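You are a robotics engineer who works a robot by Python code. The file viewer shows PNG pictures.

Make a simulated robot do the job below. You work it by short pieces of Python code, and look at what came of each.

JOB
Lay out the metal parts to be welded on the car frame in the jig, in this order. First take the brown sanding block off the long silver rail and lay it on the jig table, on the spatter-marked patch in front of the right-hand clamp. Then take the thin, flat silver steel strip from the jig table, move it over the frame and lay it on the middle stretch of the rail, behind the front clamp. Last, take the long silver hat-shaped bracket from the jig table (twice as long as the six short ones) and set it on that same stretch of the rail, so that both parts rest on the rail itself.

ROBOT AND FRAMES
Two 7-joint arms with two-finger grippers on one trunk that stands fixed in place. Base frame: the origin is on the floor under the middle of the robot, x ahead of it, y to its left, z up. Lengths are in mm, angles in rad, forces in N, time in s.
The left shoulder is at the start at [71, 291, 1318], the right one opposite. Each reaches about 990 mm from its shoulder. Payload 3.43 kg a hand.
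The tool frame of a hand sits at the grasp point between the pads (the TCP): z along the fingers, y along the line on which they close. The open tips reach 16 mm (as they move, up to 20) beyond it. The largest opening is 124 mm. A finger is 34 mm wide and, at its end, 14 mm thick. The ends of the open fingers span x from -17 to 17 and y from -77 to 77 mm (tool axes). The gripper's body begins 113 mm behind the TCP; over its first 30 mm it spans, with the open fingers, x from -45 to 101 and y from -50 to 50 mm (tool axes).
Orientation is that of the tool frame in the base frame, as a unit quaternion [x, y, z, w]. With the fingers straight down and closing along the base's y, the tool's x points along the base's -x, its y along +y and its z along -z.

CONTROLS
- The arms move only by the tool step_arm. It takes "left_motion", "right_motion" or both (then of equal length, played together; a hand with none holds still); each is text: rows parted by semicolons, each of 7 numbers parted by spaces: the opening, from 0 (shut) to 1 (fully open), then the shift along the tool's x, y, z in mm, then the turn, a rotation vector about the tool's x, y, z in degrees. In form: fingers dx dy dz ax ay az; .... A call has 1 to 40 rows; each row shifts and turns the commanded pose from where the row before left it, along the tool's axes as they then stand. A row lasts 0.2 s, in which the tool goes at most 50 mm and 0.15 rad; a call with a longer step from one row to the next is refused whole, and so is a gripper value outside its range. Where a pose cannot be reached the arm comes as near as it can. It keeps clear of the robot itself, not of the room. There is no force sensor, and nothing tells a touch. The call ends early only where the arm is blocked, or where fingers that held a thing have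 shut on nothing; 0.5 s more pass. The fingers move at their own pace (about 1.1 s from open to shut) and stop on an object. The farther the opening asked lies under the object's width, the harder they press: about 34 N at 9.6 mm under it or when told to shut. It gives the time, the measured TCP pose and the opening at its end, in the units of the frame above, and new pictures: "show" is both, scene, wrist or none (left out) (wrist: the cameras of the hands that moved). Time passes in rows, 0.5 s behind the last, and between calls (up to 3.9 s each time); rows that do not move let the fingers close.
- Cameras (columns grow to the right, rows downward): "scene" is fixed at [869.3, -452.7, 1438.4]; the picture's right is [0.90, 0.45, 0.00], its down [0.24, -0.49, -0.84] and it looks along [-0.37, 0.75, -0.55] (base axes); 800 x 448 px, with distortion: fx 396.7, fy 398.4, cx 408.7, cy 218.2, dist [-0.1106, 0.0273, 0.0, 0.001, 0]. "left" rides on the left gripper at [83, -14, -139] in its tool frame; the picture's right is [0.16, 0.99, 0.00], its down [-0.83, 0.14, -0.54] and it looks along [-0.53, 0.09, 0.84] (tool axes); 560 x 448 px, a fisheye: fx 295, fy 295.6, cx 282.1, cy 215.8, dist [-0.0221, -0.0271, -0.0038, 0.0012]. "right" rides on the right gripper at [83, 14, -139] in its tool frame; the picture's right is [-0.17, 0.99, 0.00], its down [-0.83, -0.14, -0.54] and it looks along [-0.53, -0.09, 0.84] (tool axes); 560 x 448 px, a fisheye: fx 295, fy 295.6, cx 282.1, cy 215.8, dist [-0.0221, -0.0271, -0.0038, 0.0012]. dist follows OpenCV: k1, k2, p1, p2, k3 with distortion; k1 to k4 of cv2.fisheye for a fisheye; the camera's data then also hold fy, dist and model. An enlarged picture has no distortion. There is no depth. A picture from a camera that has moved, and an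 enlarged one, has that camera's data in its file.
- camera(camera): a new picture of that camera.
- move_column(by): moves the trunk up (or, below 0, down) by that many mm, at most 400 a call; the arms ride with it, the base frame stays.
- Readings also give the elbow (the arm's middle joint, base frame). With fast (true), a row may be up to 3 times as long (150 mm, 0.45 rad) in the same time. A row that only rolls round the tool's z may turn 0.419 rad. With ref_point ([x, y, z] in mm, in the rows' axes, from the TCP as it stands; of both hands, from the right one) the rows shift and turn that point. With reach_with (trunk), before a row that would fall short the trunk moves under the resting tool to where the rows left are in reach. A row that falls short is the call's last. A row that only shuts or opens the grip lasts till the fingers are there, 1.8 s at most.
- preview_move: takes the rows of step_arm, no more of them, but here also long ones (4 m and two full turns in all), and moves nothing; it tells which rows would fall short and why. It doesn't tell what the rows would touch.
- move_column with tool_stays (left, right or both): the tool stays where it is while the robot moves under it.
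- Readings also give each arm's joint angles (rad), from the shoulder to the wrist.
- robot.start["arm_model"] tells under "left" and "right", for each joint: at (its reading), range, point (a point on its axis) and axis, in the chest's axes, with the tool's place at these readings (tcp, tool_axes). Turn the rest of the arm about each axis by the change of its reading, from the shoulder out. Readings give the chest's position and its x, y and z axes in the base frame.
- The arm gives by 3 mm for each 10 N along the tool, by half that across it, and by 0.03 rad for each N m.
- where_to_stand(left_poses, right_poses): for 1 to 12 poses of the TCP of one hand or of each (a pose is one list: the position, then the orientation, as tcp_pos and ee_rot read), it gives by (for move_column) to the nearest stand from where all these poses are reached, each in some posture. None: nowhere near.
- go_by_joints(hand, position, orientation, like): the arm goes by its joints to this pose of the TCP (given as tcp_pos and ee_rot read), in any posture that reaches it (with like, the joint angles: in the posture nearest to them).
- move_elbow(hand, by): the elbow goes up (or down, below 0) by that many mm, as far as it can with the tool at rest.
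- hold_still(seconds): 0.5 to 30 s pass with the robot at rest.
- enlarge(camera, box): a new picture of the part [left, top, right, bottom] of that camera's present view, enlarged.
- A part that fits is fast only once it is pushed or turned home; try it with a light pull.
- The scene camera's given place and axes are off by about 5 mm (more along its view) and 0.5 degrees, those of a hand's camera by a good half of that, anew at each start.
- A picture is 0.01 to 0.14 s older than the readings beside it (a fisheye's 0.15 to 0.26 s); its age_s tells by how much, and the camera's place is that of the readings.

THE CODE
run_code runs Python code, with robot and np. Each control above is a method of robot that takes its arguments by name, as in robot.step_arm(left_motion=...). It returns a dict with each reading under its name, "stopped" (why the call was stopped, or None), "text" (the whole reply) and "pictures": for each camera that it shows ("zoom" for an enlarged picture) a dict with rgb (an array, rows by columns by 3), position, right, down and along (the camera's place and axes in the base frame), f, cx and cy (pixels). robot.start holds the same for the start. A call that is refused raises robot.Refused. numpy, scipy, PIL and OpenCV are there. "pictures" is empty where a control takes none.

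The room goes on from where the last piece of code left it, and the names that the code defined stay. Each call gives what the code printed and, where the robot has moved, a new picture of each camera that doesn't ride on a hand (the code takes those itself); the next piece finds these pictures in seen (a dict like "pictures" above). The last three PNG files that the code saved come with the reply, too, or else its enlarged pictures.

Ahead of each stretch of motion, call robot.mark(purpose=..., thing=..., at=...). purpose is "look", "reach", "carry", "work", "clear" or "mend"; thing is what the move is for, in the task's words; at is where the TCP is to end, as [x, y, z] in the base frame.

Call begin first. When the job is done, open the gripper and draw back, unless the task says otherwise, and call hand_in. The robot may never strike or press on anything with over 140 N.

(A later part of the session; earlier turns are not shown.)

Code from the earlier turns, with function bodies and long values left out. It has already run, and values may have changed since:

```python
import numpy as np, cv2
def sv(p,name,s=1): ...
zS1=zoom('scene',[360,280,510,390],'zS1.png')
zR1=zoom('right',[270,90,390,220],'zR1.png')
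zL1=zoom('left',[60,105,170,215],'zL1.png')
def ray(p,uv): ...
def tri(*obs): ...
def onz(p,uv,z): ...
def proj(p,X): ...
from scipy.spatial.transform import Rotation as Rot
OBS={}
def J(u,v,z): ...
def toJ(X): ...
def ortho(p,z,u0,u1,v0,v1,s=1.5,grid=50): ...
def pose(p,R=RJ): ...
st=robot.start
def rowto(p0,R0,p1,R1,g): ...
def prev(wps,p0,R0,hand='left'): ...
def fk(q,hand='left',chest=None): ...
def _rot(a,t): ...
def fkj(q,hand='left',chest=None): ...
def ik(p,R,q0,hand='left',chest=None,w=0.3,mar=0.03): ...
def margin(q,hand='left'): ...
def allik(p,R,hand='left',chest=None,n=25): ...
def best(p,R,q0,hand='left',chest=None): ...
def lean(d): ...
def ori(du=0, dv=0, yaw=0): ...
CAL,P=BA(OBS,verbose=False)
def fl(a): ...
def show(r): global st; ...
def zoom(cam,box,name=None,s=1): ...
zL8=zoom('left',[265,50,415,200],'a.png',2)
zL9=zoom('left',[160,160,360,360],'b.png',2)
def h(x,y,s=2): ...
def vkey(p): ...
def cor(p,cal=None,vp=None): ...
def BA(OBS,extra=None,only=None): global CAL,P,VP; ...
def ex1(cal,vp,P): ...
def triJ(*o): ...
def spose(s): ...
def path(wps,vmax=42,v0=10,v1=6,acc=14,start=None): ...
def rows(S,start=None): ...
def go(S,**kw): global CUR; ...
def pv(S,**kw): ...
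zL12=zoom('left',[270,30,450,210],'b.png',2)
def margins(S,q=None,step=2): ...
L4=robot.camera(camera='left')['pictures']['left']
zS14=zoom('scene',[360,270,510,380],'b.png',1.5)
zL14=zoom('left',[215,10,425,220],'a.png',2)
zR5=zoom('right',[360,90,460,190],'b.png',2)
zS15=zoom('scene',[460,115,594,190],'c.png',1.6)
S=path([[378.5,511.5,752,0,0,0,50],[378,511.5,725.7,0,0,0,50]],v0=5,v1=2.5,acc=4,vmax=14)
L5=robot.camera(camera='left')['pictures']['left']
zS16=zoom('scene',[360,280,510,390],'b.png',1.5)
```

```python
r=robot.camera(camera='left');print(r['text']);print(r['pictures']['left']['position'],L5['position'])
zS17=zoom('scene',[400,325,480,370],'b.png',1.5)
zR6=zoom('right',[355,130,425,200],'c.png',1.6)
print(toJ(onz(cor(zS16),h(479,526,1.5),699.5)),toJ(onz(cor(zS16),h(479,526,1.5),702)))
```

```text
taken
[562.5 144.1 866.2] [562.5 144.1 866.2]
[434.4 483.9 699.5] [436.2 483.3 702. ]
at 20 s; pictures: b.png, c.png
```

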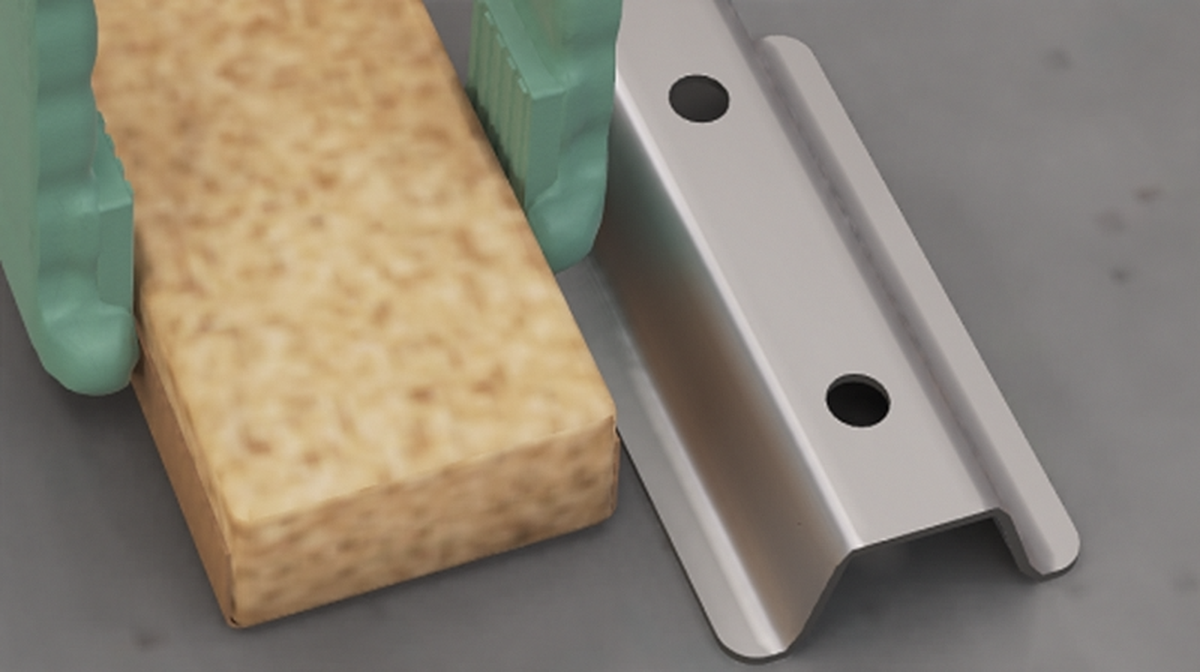

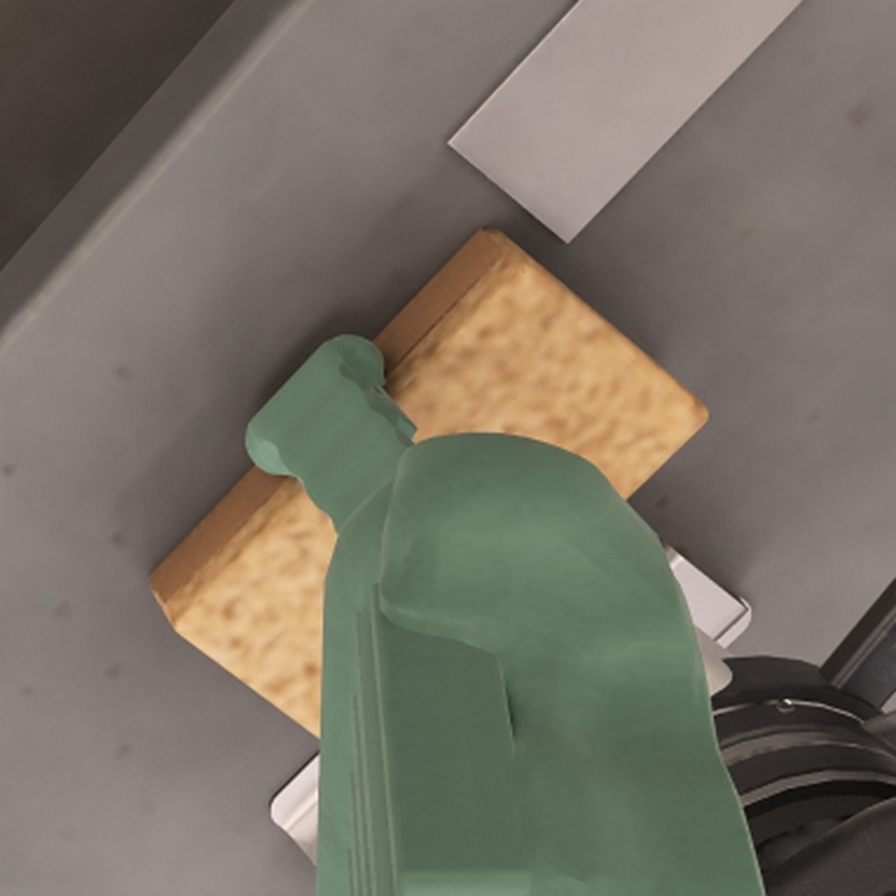

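```python
robot.mark(purpose='clear',thing='brown sanding block',at=fl(J(376,511.5,758)))
S=np.array([[378,511.5,725.7,0,0,0,70],[378,511.5,729,0,0,0,70],[378,511.5,737,0,0,0,70],[378,511.5,748,0,0,0,70],[376,511.5,758,0,0,0,70]])
r=go(S)
robot.mark(purpose='reach',thing='thin flat silver steel strip',at=fl(J(269.4,481.8,719)))
S=path([[330,500,768,0,0,0,66],[285,485,758,0,0,0,58],[269.4,481.8,735,0,0,0,56]],v0=8,v1=4,acc=7,vmax=26)
r=go(S)
L6=robot.camera(camera='left')['pictures']['left'];L6['cam']='L'
zL15=zoom('left',[175,60,400,285],'a.png',2)
zS18=zoom('scene',[355,280,435,335],'b.png',1.5)
zR7=zoom('right',[370,80,450,160],'c.png',1.6)
```

```text
clock: 21.3
left_tcp_pos: [628.7, 95.1, 756.5]
left_ee_rot: [0.382, 0.924, 0.0, 0.002]
left_finger_gap: 70.6
left_joint angles: [1.801, -0.023, -2.115, 0.866, -1.012, 0.161, 1.78]
left_elbow: [441.6, 253.2, 1221.5]
right_tcp_pos: [396.9, -151.1, 1238.1]
right_ee_rot: [0.0, 1.0, 0.001, 0.001]
right_finger_gap: 123.9
right_joint angles: [2.833, 0.464, -1.728, 2.171, -1.314, 0.716, -2.967]
right_elbow: [323.7, -434.2, 1578.3]
left joints allow a turn about the tool's z of: [5.061, -4.363]
trunk travel left (down, up): [-472.0, 119.0]
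chest position: [53.3, 1.1, 1326.7]
chest axes: [[0.9019, -0.0001, -0.4319], [0.0, 1.0, -0.0001], [0.4319, 0.0001, 0.9019]]
J [377.3 511.8 756.5] rot vs RJ [-0.1 -0.2 -0.1] stopped None
cmd [376.  511.5 758.    0.    0.    0.   70. ]
clock: 23.5
left_tcp_pos: [531.7, 152.1, 734.6]
left_ee_rot: [0.382, 0.924, -0.002, 0.002]
left_finger_gap: 56.5
left_joint angles: [1.799, 0.248, -2.107, 1.398, -0.953, -0.112, 1.958]
left_elbow: [438.5, 358.6, 1221.7]
right_tcp_pos: [397.0, -151.1, 1238.1]
right_ee_rot: [0.0, 1.0, 0.001, 0.001]
right_finger_gap: 123.9
right_joint angles: [2.831, 0.464, -1.73, 2.171, -1.314, 0.714, -2.967]
right_elbow: [319.9, -434.4, 1576.2]
left joints allow a turn about the tool's z of: [5.236, -1.222]
trunk travel left (down, up): [-472.0, 119.0]
chest position: [53.3, 1.1, 1327.1]
chest axes: [[0.9022, 0.0, -0.4313], [0.0, 1.0, -0.0001], [0.4313, 0.0001, 0.9022]]
J [268.4 483.5 734.6] rot vs RJ [ 0.1 -0.3 -0.1] stopped None
cmd [269.4 481.8 735.    0.    0.    0.   56. ]
at 24 s; pictures: scene, a.png, b.png, c.png
```

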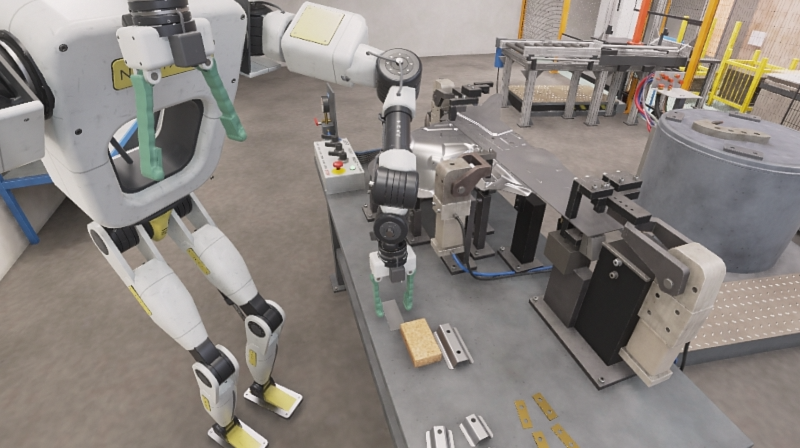

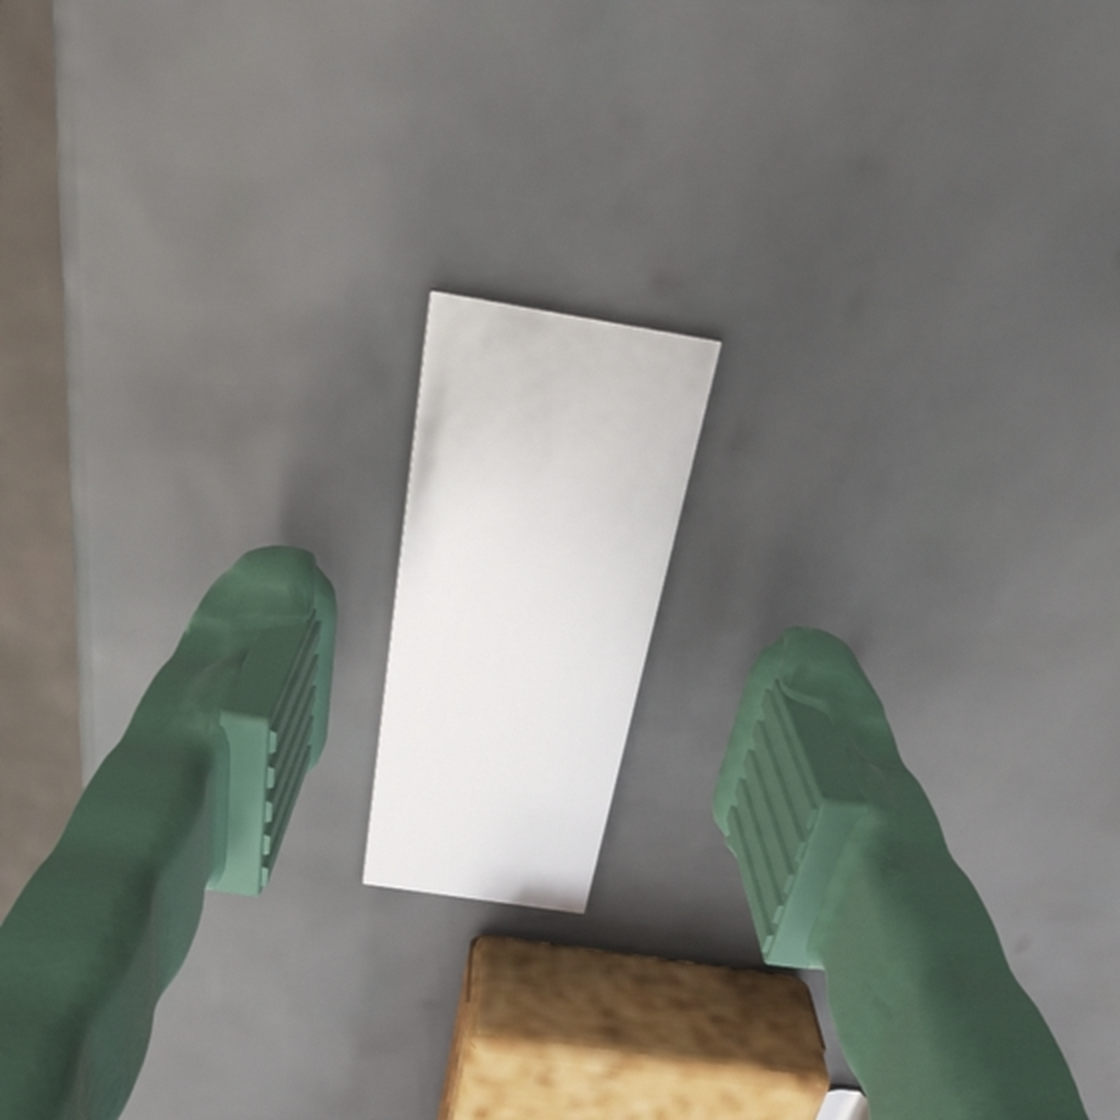

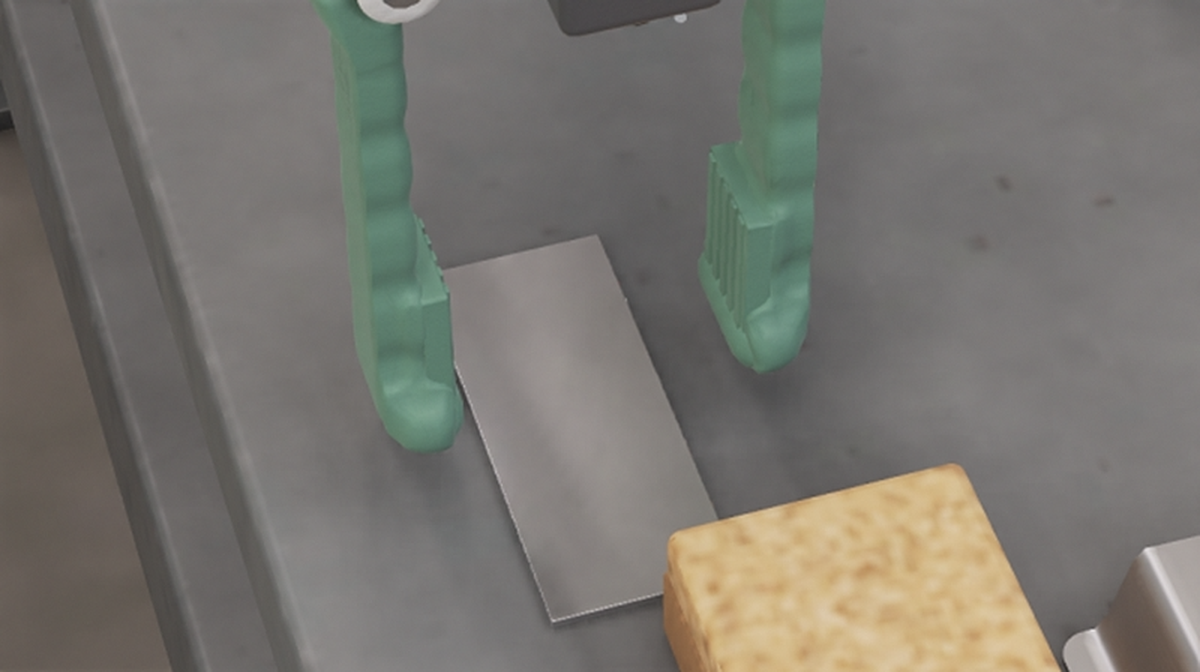

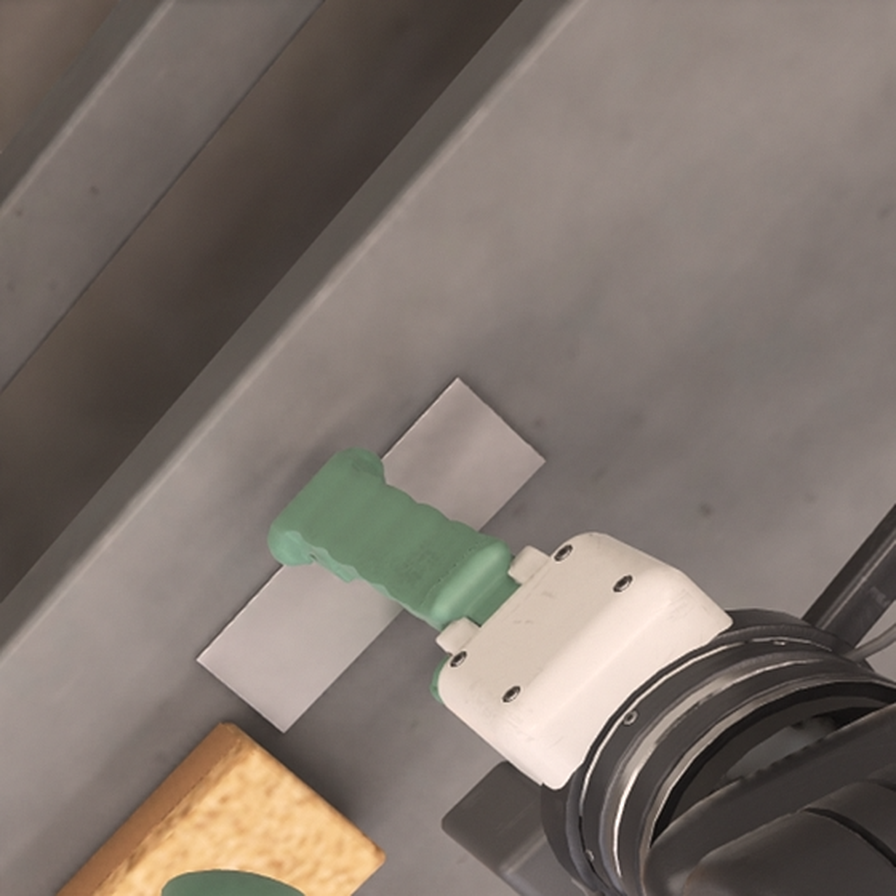

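```python
for i,uv in enumerate([h(431,292),h(721,342),h(584,913),h(363,884)]): OBS['strip%d'%i].append((zL15,uv))
BA(OBS,ex1,only=['strip0','strip1','strip2','strip3','hole0','hole1','spot','spot2','dot2','dot3'])
c=np.mean([toJ(P['strip%d'%i]) for i in range(4)],0);print(c)
# the strip as seen from this view alone (relative to the hand's reading)
pp=cor(zL15,vp={})
for z in (700,701.5,703):
    Q=np.array([toJ(onz(pp,uv,z)) for uv in [h(431,292),h(721,342),h(584,913),h(363,884)]]);print(z,Q.mean(0),np.linalg.norm(Q-np.roll(Q,1,0),axis=1).round(2).tolist(),np.degrees(np.arctan2(*((Q[2]+Q[3]-Q[0]-Q[1])[[1,0]]))))
def tool(X): return Rot.from_quat(st['left_ee_rot']).inv().apply(X-np.array(st['left_tcp_pos']))
# pad corners seen by hand and scene cameras
for o in [((zL15,h(261,892)),(zS18,h(448,298,1.5))),((zL15,h(766,961)),(zS18,h(750,231,1.5))),((zL15,h(824,805)),(zS18,h(712,148,1.5)))]:
    X,e=tri(*[(cor(p),uv) for p,uv in o]);print(toJ(X),tool(X),e)
zS19=zoom('scene',[368,292,424,324],'b.png',1.6)
```

```text
{'S': array([  0.85,   1.41, -10.85,   0.24,   0.13,  -0.47]), 'L': array([ 0.14,  1.07, -0.63, -0.16, -0.27, -0.  ]), 'R': array([ 3.64, -0.57, -0.45,  0.14, -0.  ,  0.1 ])} 37.15891448961958 [1.11 1.14 1.89 0.12 0.1  0.1 ]
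strip0 [219.4 461.7 701.5] sd [1.2 1.2 2. ] [0.1, 0.2, 0.2, 0.4, 0.6, 0.3, 0.1]
strip1 [219.4 501.2 701.5] sd [1.2 1.2 2. ] [0.3, 0.4, 0.8, 0.1, 0.3, 0.2, 0.4]
strip2 [319.1 501.3 701.5] sd [1.2 1.2 2. ] [0.2, 0.6, 0.6, 0.3, 0.4, 0.2]
strip3 [319.2 461.8 701.5] sd [1.2 1.2 2. ] [0.1, 0.4, 0.5, 0.6, 0.2, 0.2, 0.4]
hole0 [378.6 581.8 721.4] sd [1.2 1.2 2. ] [0.2, 0.2, 0.2, 0.2]
hole1 [440.2 581.9 721.4] sd [1.3 1.3 2. ] [0.1, 0.3, 0.4]
spot [427.  526.5 700. ] sd [1.3 1.3 2.1] [0.0, 0.2, 0.2]
dot2 [202.  940.5 980.9] sd [1.3 1.3 2.1] [0.4, 0.3, 0.1]
spot2 [328.9 528.7 700. ] sd [1.2 1.2 2.1] [0.3, 0.7, 0.3, 0.1]
dot3 [ 39.6 879.5 981.3] sd [1.3 1.2 2.1] [0.2, 0.1, 0.3]
[269.3 481.5 701.5]
700 [270.  481.6 700. ] [100.93, 39.99, 100.88, 40.1] 0.07958065677665431
701.5 [269.2 481.5 701.5] [100.07, 39.64, 100.01, 39.75] 0.07958065677662078
703 [268.5 481.4 703. ] [99.2, 39.3, 99.15, 39.41] 0.07958065677663588
[280.2 452.5 756.2] [-11.9 -31.1 -21.4] [0.1, 0.1]
[280.7 515.7 755.8] [-12.4  32.1 -21.2] [0.1, 0.1]
[256.2 515.6 756.5] [ 12.   32.  -22.1] [0.2, 0.2]
at 24 s; pictures: b.png
```

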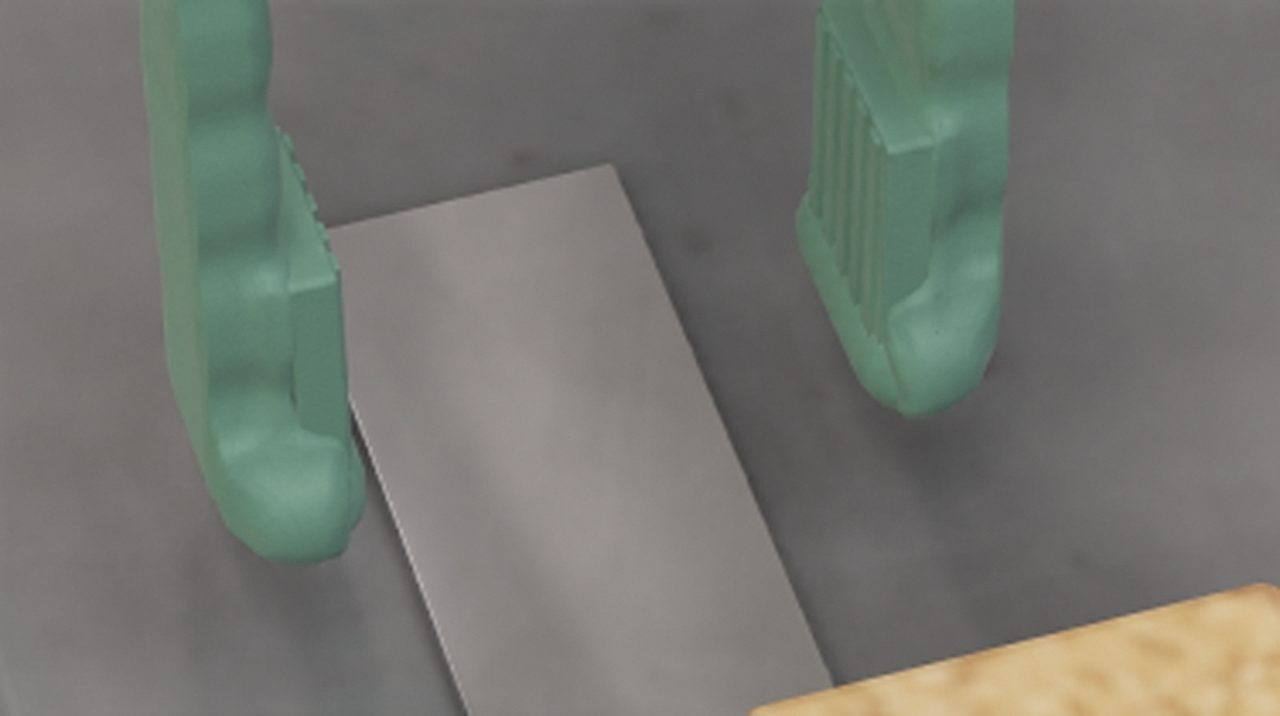

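```python
S=np.array([[269.7,480.8,729,0,0,0,52],[270,480,723.5,0,0,0,48],[270,480,720,0,0,0,48],[270,480,718.3,0,0,0,48]])
robot.mark(purpose='reach',thing='thin flat silver steel strip',at=fl(J(*S[-1,:3])))
r=go(S)
zL16=zoom('left',[175,80,400,305],'a.png',2)
zS20=zoom('scene',[368,296,424,328],'b.png',1.6)
```

```text
clock: 24.5
left_tcp_pos: [530.4, 148.6, 719.5]
left_ee_rot: [0.383, 0.924, -0.002, 0.001]
left_finger_gap: 47.5
left_joint angles: [1.768, 0.229, -2.11, 1.351, -0.937, -0.115, 1.939]
left_elbow: [437.3, 350.8, 1207.5]
right_tcp_pos: [396.7, -151.3, 1238.3]
right_ee_rot: [0.0, 1.0, 0.001, 0.001]
right_finger_gap: 123.9
right_joint angles: [2.831, 0.464, -1.73, 2.171, -1.314, 0.714, -2.967]
right_elbow: [319.9, -434.4, 1576.2]
left joints allow a turn about the tool's z of: [5.236, -1.222]
trunk travel left (down, up): [-472.0, 119.0]
chest position: [52.9, 0.8, 1327.2]
chest axes: [[0.9023, 0.0001, -0.431], [0.0, 1.0, 0.0001], [0.431, -0.0001, 0.9023]]
J [270.  480.1 719.5] rot vs RJ [ 0.2 -0.2  0. ] stopped None
cmd [270.  480.  718.3   0.    0.    0.   48. ]
at 25 s; pictures: scene, a.png, b.png
```

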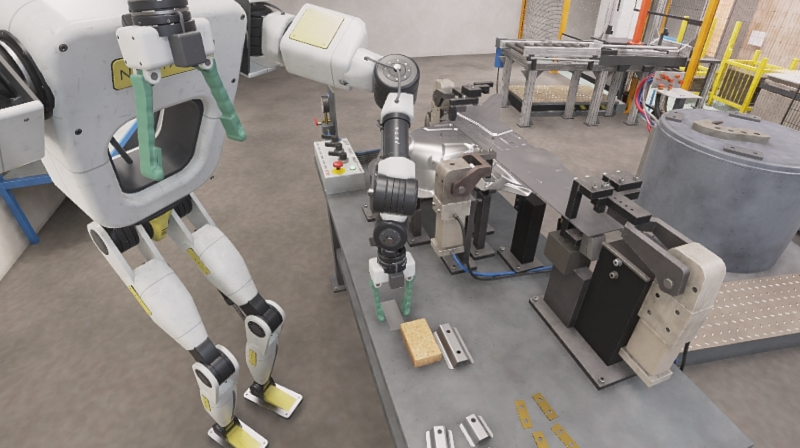

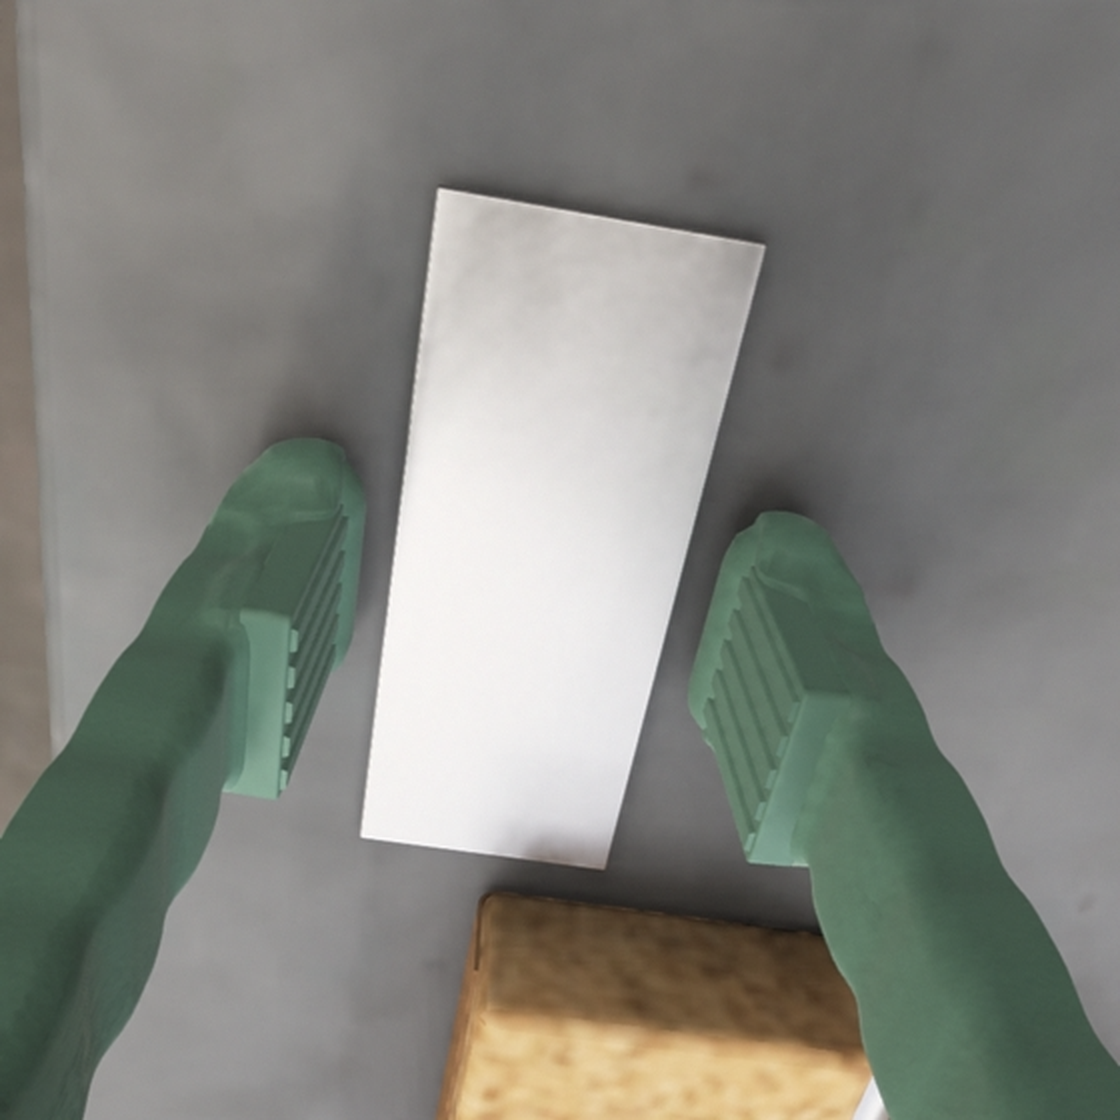

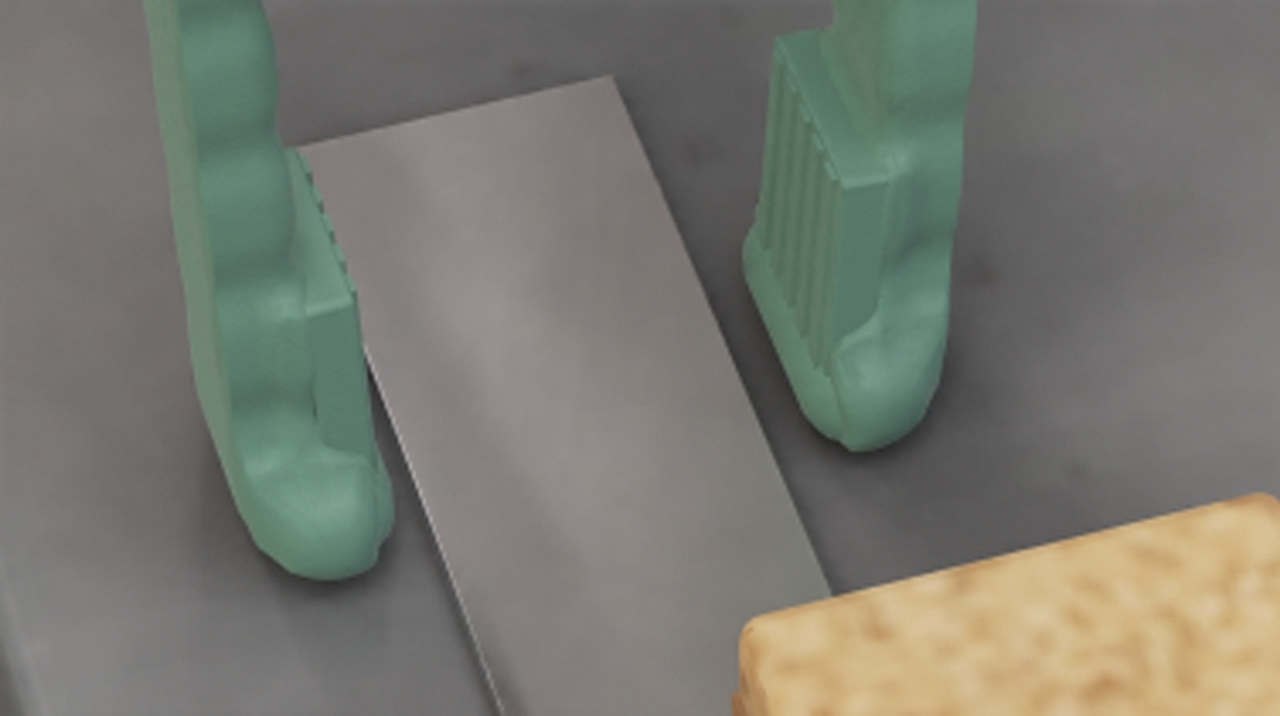

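```python
S=np.array([[270,480.5,718,0,0,0,42],[270,480.5,718,0,0,0,30]])
r=go(S)
zL17=zoom('left',[175,80,400,305],'a.png',2)
zS21=zoom('scene',[368,296,424,328],'b.png',1.6)
```

```text
clock: 25.9
left_tcp_pos: [530.6, 148.8, 720.4]
left_ee_rot: [0.383, 0.924, 0.0, 0.0]
left_finger_gap: 29.8
left_joint angles: [1.768, 0.227, -2.11, 1.351, -0.942, -0.115, 1.941]
left_elbow: [435.1, 348.9, 1211.6]
right_tcp_pos: [396.5, -151.4, 1238.2]
right_ee_rot: [0.0, 1.0, 0.001, 0.001]
right_finger_gap: 123.9
right_joint angles: [2.831, 0.464, -1.73, 2.171, -1.314, 0.714, -2.967]
right_elbow: [319.9, -434.4, 1576.2]
left joints allow a turn about the tool's z of: [5.236, -1.222]
trunk travel left (down, up): [-472.0, 119.0]
chest position: [52.7, -0.4, 1326.9]
chest axes: [[0.9024, 0.0001, -0.4308], [0.0, 1.0, 0.0001], [0.4308, -0.0001, 0.9024]]
J [270.  480.4 720.4] rot vs RJ [0. 0. 0.] stopped None
cmd [270.  480.5 718.    0.    0.    0.   30. ]
at 26 s; pictures: scene, a.png, b.png
```

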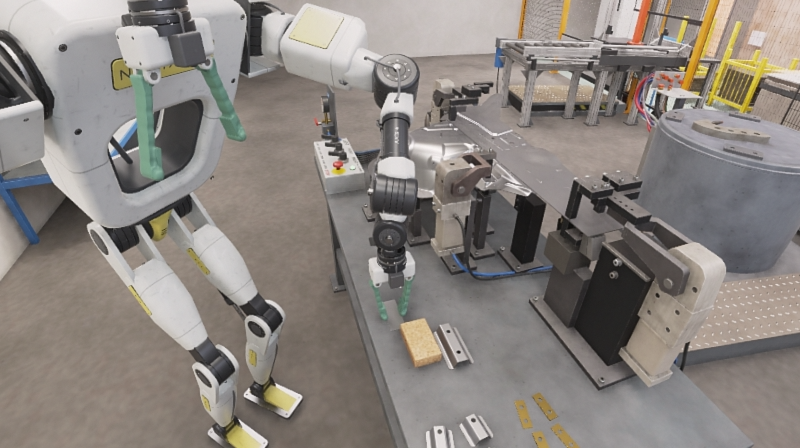

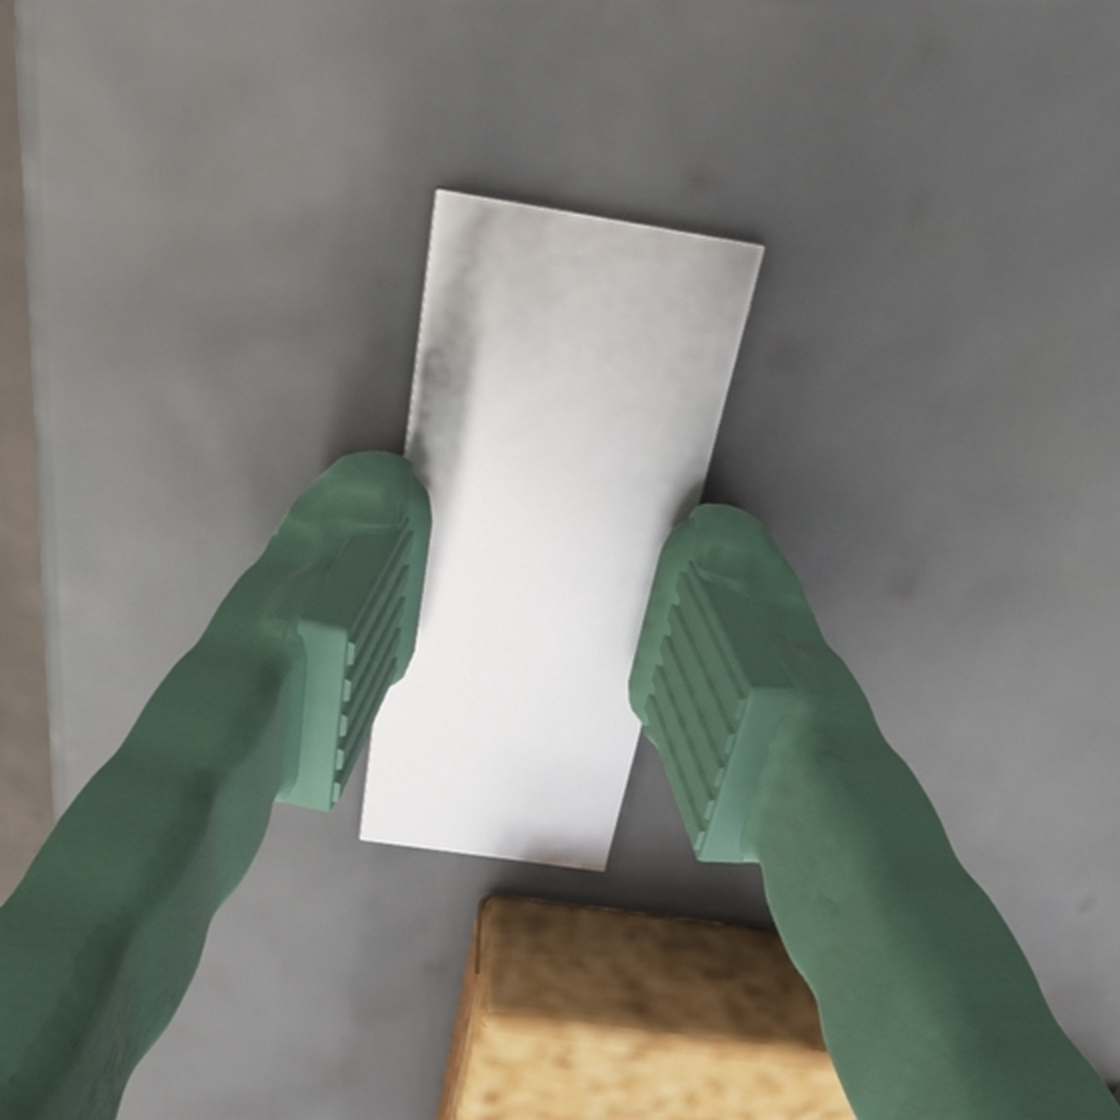

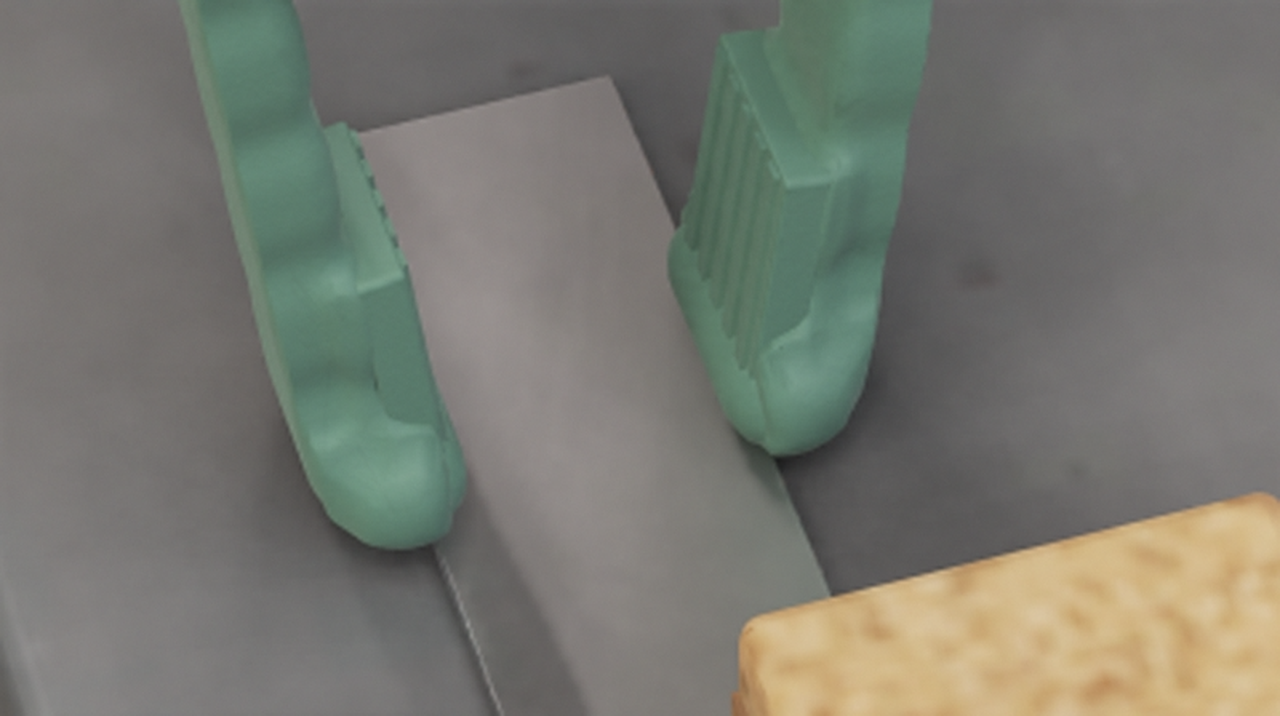

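```python
robot.mark(purpose='mend',thing='thin flat silver steel strip',at=fl(J(270,480.5,718.5)))
S=np.array([[270,480.5,718,0,0,0,41],[270,480.5,715,0,0,0,41],[270,480.5,712.5,0,0,0,41],[270,480.5,710.5,0,0,0,41]])
r=go(S)
zL18=zoom('left',[175,80,400,305])
zS22=zoom('scene',[368,296,424,328],'c.png',1.6)
if r['stopped'] is None:
    r=go(np.array([[270,480.5,710.5,0,0,0,27]]))
zL19=zoom('left',[175,80,400,305],'a.png',2)
zS23=zoom('scene',[368,296,424,328],'b.png',1.6)
```

```text
clock: 27.4
left_tcp_pos: [530.3, 149.1, 719.9]
left_ee_rot: [0.382, 0.924, -0.005, -0.003]
left_finger_gap: 40.6
left_joint angles: [1.765, 0.229, -2.105, 1.335, -0.939, -0.098, 1.923]
left_elbow: [438.0, 351.3, 1207.4]
right_tcp_pos: [394.2, -151.7, 1239.6]
right_ee_rot: [0.0, 1.0, 0.001, 0.001]
right_finger_gap: 123.9
right_joint angles: [2.829, 0.464, -1.73, 2.171, -1.312, 0.714, -2.967]
right_elbow: [319.9, -434.4, 1576.2]
left joints allow a turn about the tool's z of: [5.236, -1.396]
trunk travel left (down, up): [-472.0, 119.0]
chest position: [50.6, 0.4, 1328.2]
chest axes: [[0.9031, 0.0001, -0.4295], [0.0, 1.0, 0.0001], [0.4295, -0.0001, 0.9031]]
J [269.5 480.4 719.9] rot vs RJ [ 0.7  0.1 -0.1] stopped None
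cmd [270.  480.5 710.5   0.    0.    0.   41. ]
clock: 28.3
left_tcp_pos: [530.4, 146.8, 719.2]
left_ee_rot: [0.383, 0.924, -0.002, 0.0]
left_finger_gap: 28.6
left_joint angles: [1.765, 0.223, -2.105, 1.339, -0.942, -0.108, 1.93]
left_elbow: [436.2, 345.2, 1206.2]
right_tcp_pos: [394.1, -151.9, 1239.7]
right_ee_rot: [0.0, 1.0, 0.001, 0.002]
right_finger_gap: 123.9
right_joint angles: [2.831, 0.464, -1.73, 2.171, -1.314, 0.714, -2.967]
right_elbow: [319.9, -434.4, 1576.2]
left joints allow a turn about the tool's z of: [5.236, -1.396]
trunk travel left (down, up): [-472.0, 119.0]
chest position: [50.5, 0.2, 1328.1]
chest axes: [[0.903, 0.0001, -0.4296], [0.0, 1.0, 0.0002], [0.4296, -0.0002, 0.903]]
J [271.2 478.9 719.2] rot vs RJ [ 0.2 -0.1  0. ] stopped None
cmd [270.  480.5 710.5   0.    0.    0.   27. ]
at 28 s; pictures: scene, c.png, a.png, b.png
```

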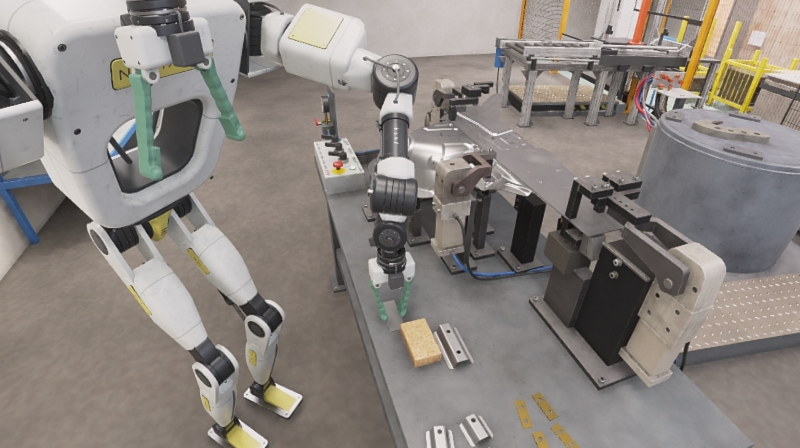

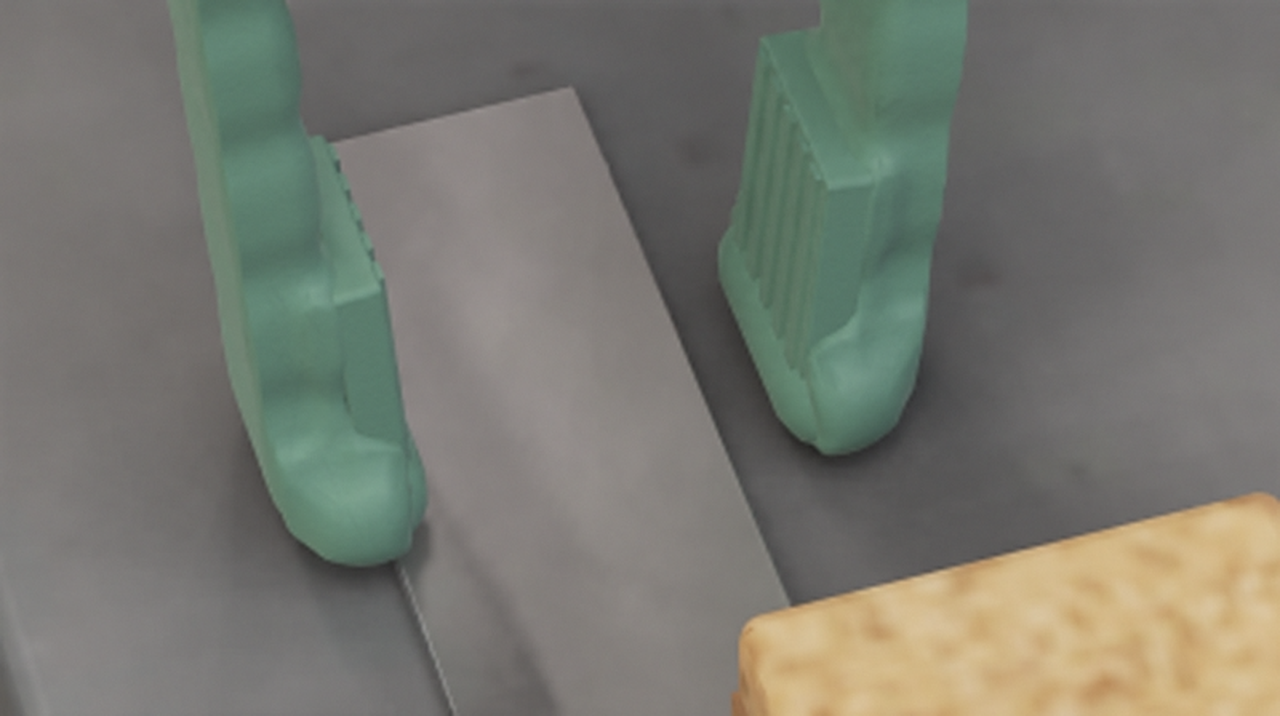

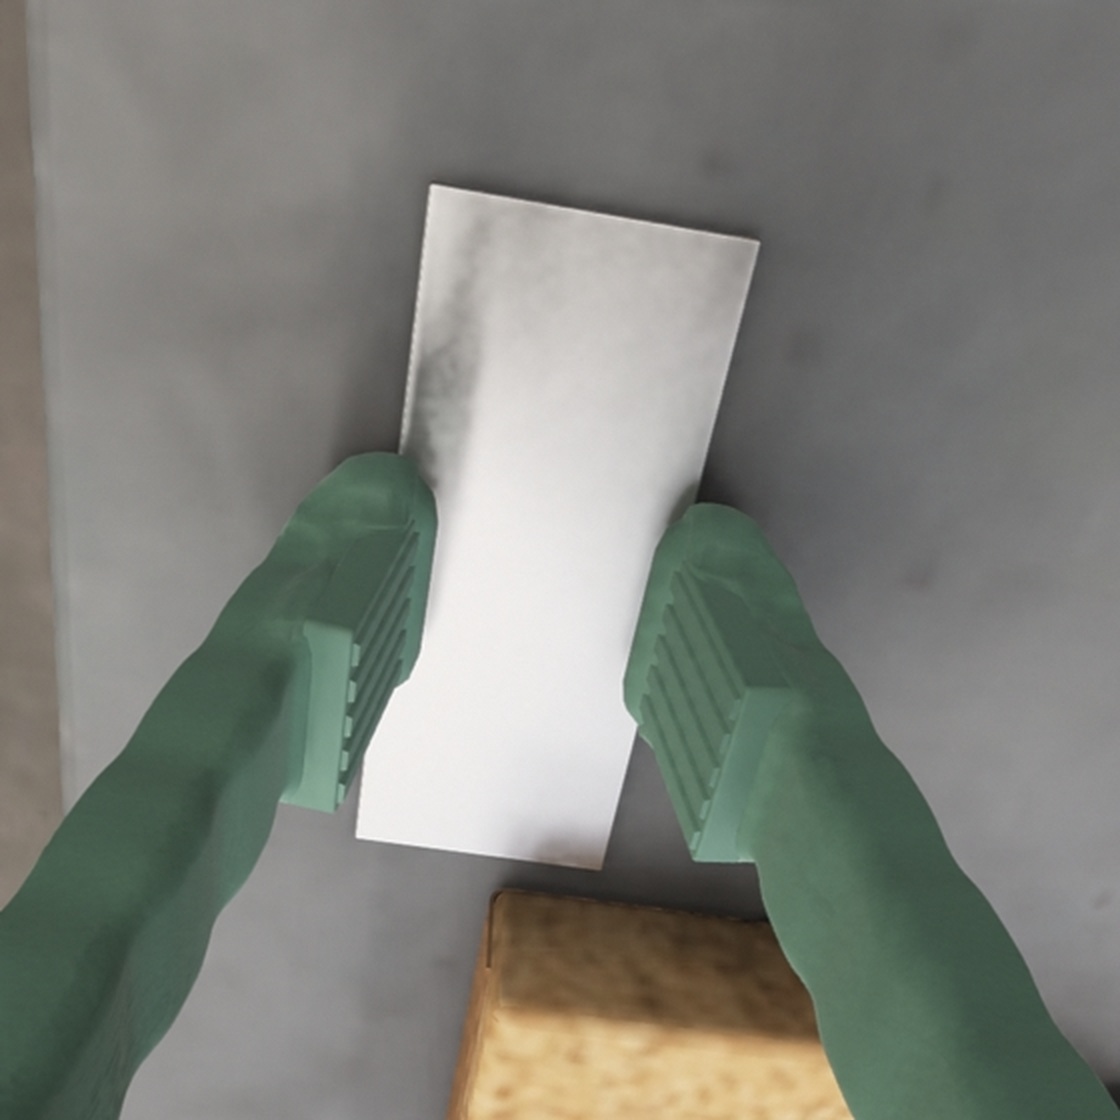

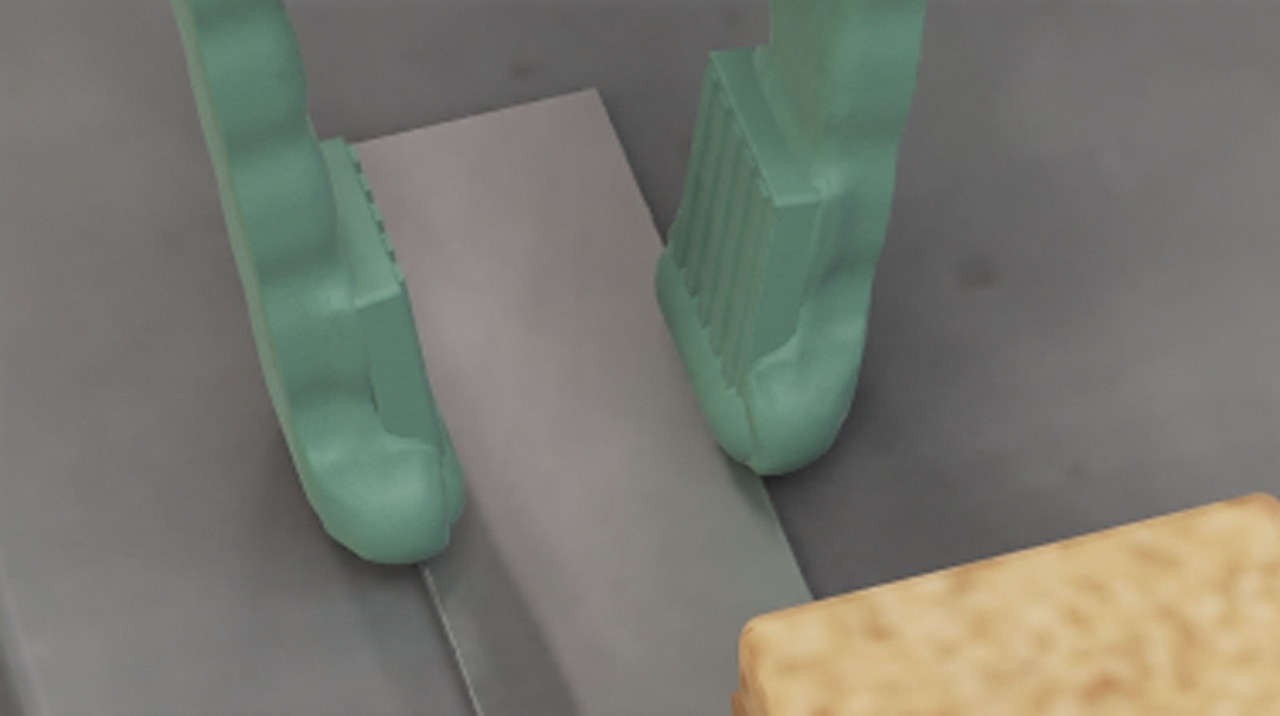

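```python
zL20=zoom('left',[130,90,290,250],'a.png',2)
sv(np.hstack([ortho(p,700,200,320,385,445,5,10) for p in (zL20,zR7)]),'o1.png')
zS24=zoom('scene',[340,285,420,340])
for p in (zL20,zR7,zS24):
    im=ortho(p,700,225,250,400,425,2,0).astype(float).mean(2).mean(1)
    print(p['cam'],[(425-i/2,int(x)) for i,x in enumerate(im) if 14<=i<40])
print(np.array([toJ(onz(cor(zL19),uv,701.5)) for uv in [h(430,184),h(759,241),h(601,870),h(356,837)]]))
n=20;w=(1-np.cos(np.pi*np.arange(1,n+1)/n))/2
S=np.array([[270-8*min(1,x*4),480.5-53*x,min(713,710.5+1.3*(i+1)),0,0,-90*x,27] for i,x in enumerate(w)])
pv(S);margins(S,step=5)
```

```text
L [(418.0, 128), (417.5, 129), (417.0, 129), (416.5, 129), (416.0, 129), (415.5, 129), (415.0, 130), (414.5, 130), (414.0, 130), (413.5, 131), (413.0, 128), (412.5, 127), (412.0, 126), (411.5, 121), (411.0, 111), (410.5, 103), (410.0, 104), (409.5, 103), (409.0, 103), (408.5, 103), (408.0, 103), (407.5, 103), (407.0, 103), (406.5, 103), (406.0, 103), (405.5, 103)]
R [(418.0, 140), (417.5, 145), (417.0, 149), (416.5, 147), (416.0, 143), (415.5, 139), (415.0, 135), (414.5, 124), (414.0, 113), (413.5, 105), (413.0, 96), (412.5, 89), (412.0, 86), (411.5, 86), (411.0, 86), (410.5, 86), (410.0, 85), (409.5, 85), (409.0, 85), (408.5, 85), (408.0, 85), (407.5, 85), (407.0, 85), (406.5, 85), (406.0, 85), (405.5, 85)]
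S [(418.0, 121), (417.5, 121), (417.0, 121), (416.5, 122), (416.0, 122), (415.5, 123), (415.0, 127), (414.5, 129), (414.0, 127), (413.5, 123), (413.0, 120), (412.5, 116), (412.0, 102), (411.5, 95), (411.0, 90), (410.5, 88), (410.0, 88), (409.5, 87), (409.0, 87), (408.5, 87), (408.0, 89), (407.5, 90), (407.0, 95), (406.5, 96), (406.0, 96), (405.5, 95)]
[[221.5 457.9 701.5]
 [221.4 497.9 701.5]
 [322.5 498.3 701.5]
 [322.4 458.1 701.5]]
20 every row is in reach
[np.float64(0.5), np.float64(0.5), np.float64(0.49), np.float64(0.49), np.float64(0.49)]
at 28 s; pictures: scene, a.png, o1.png
```

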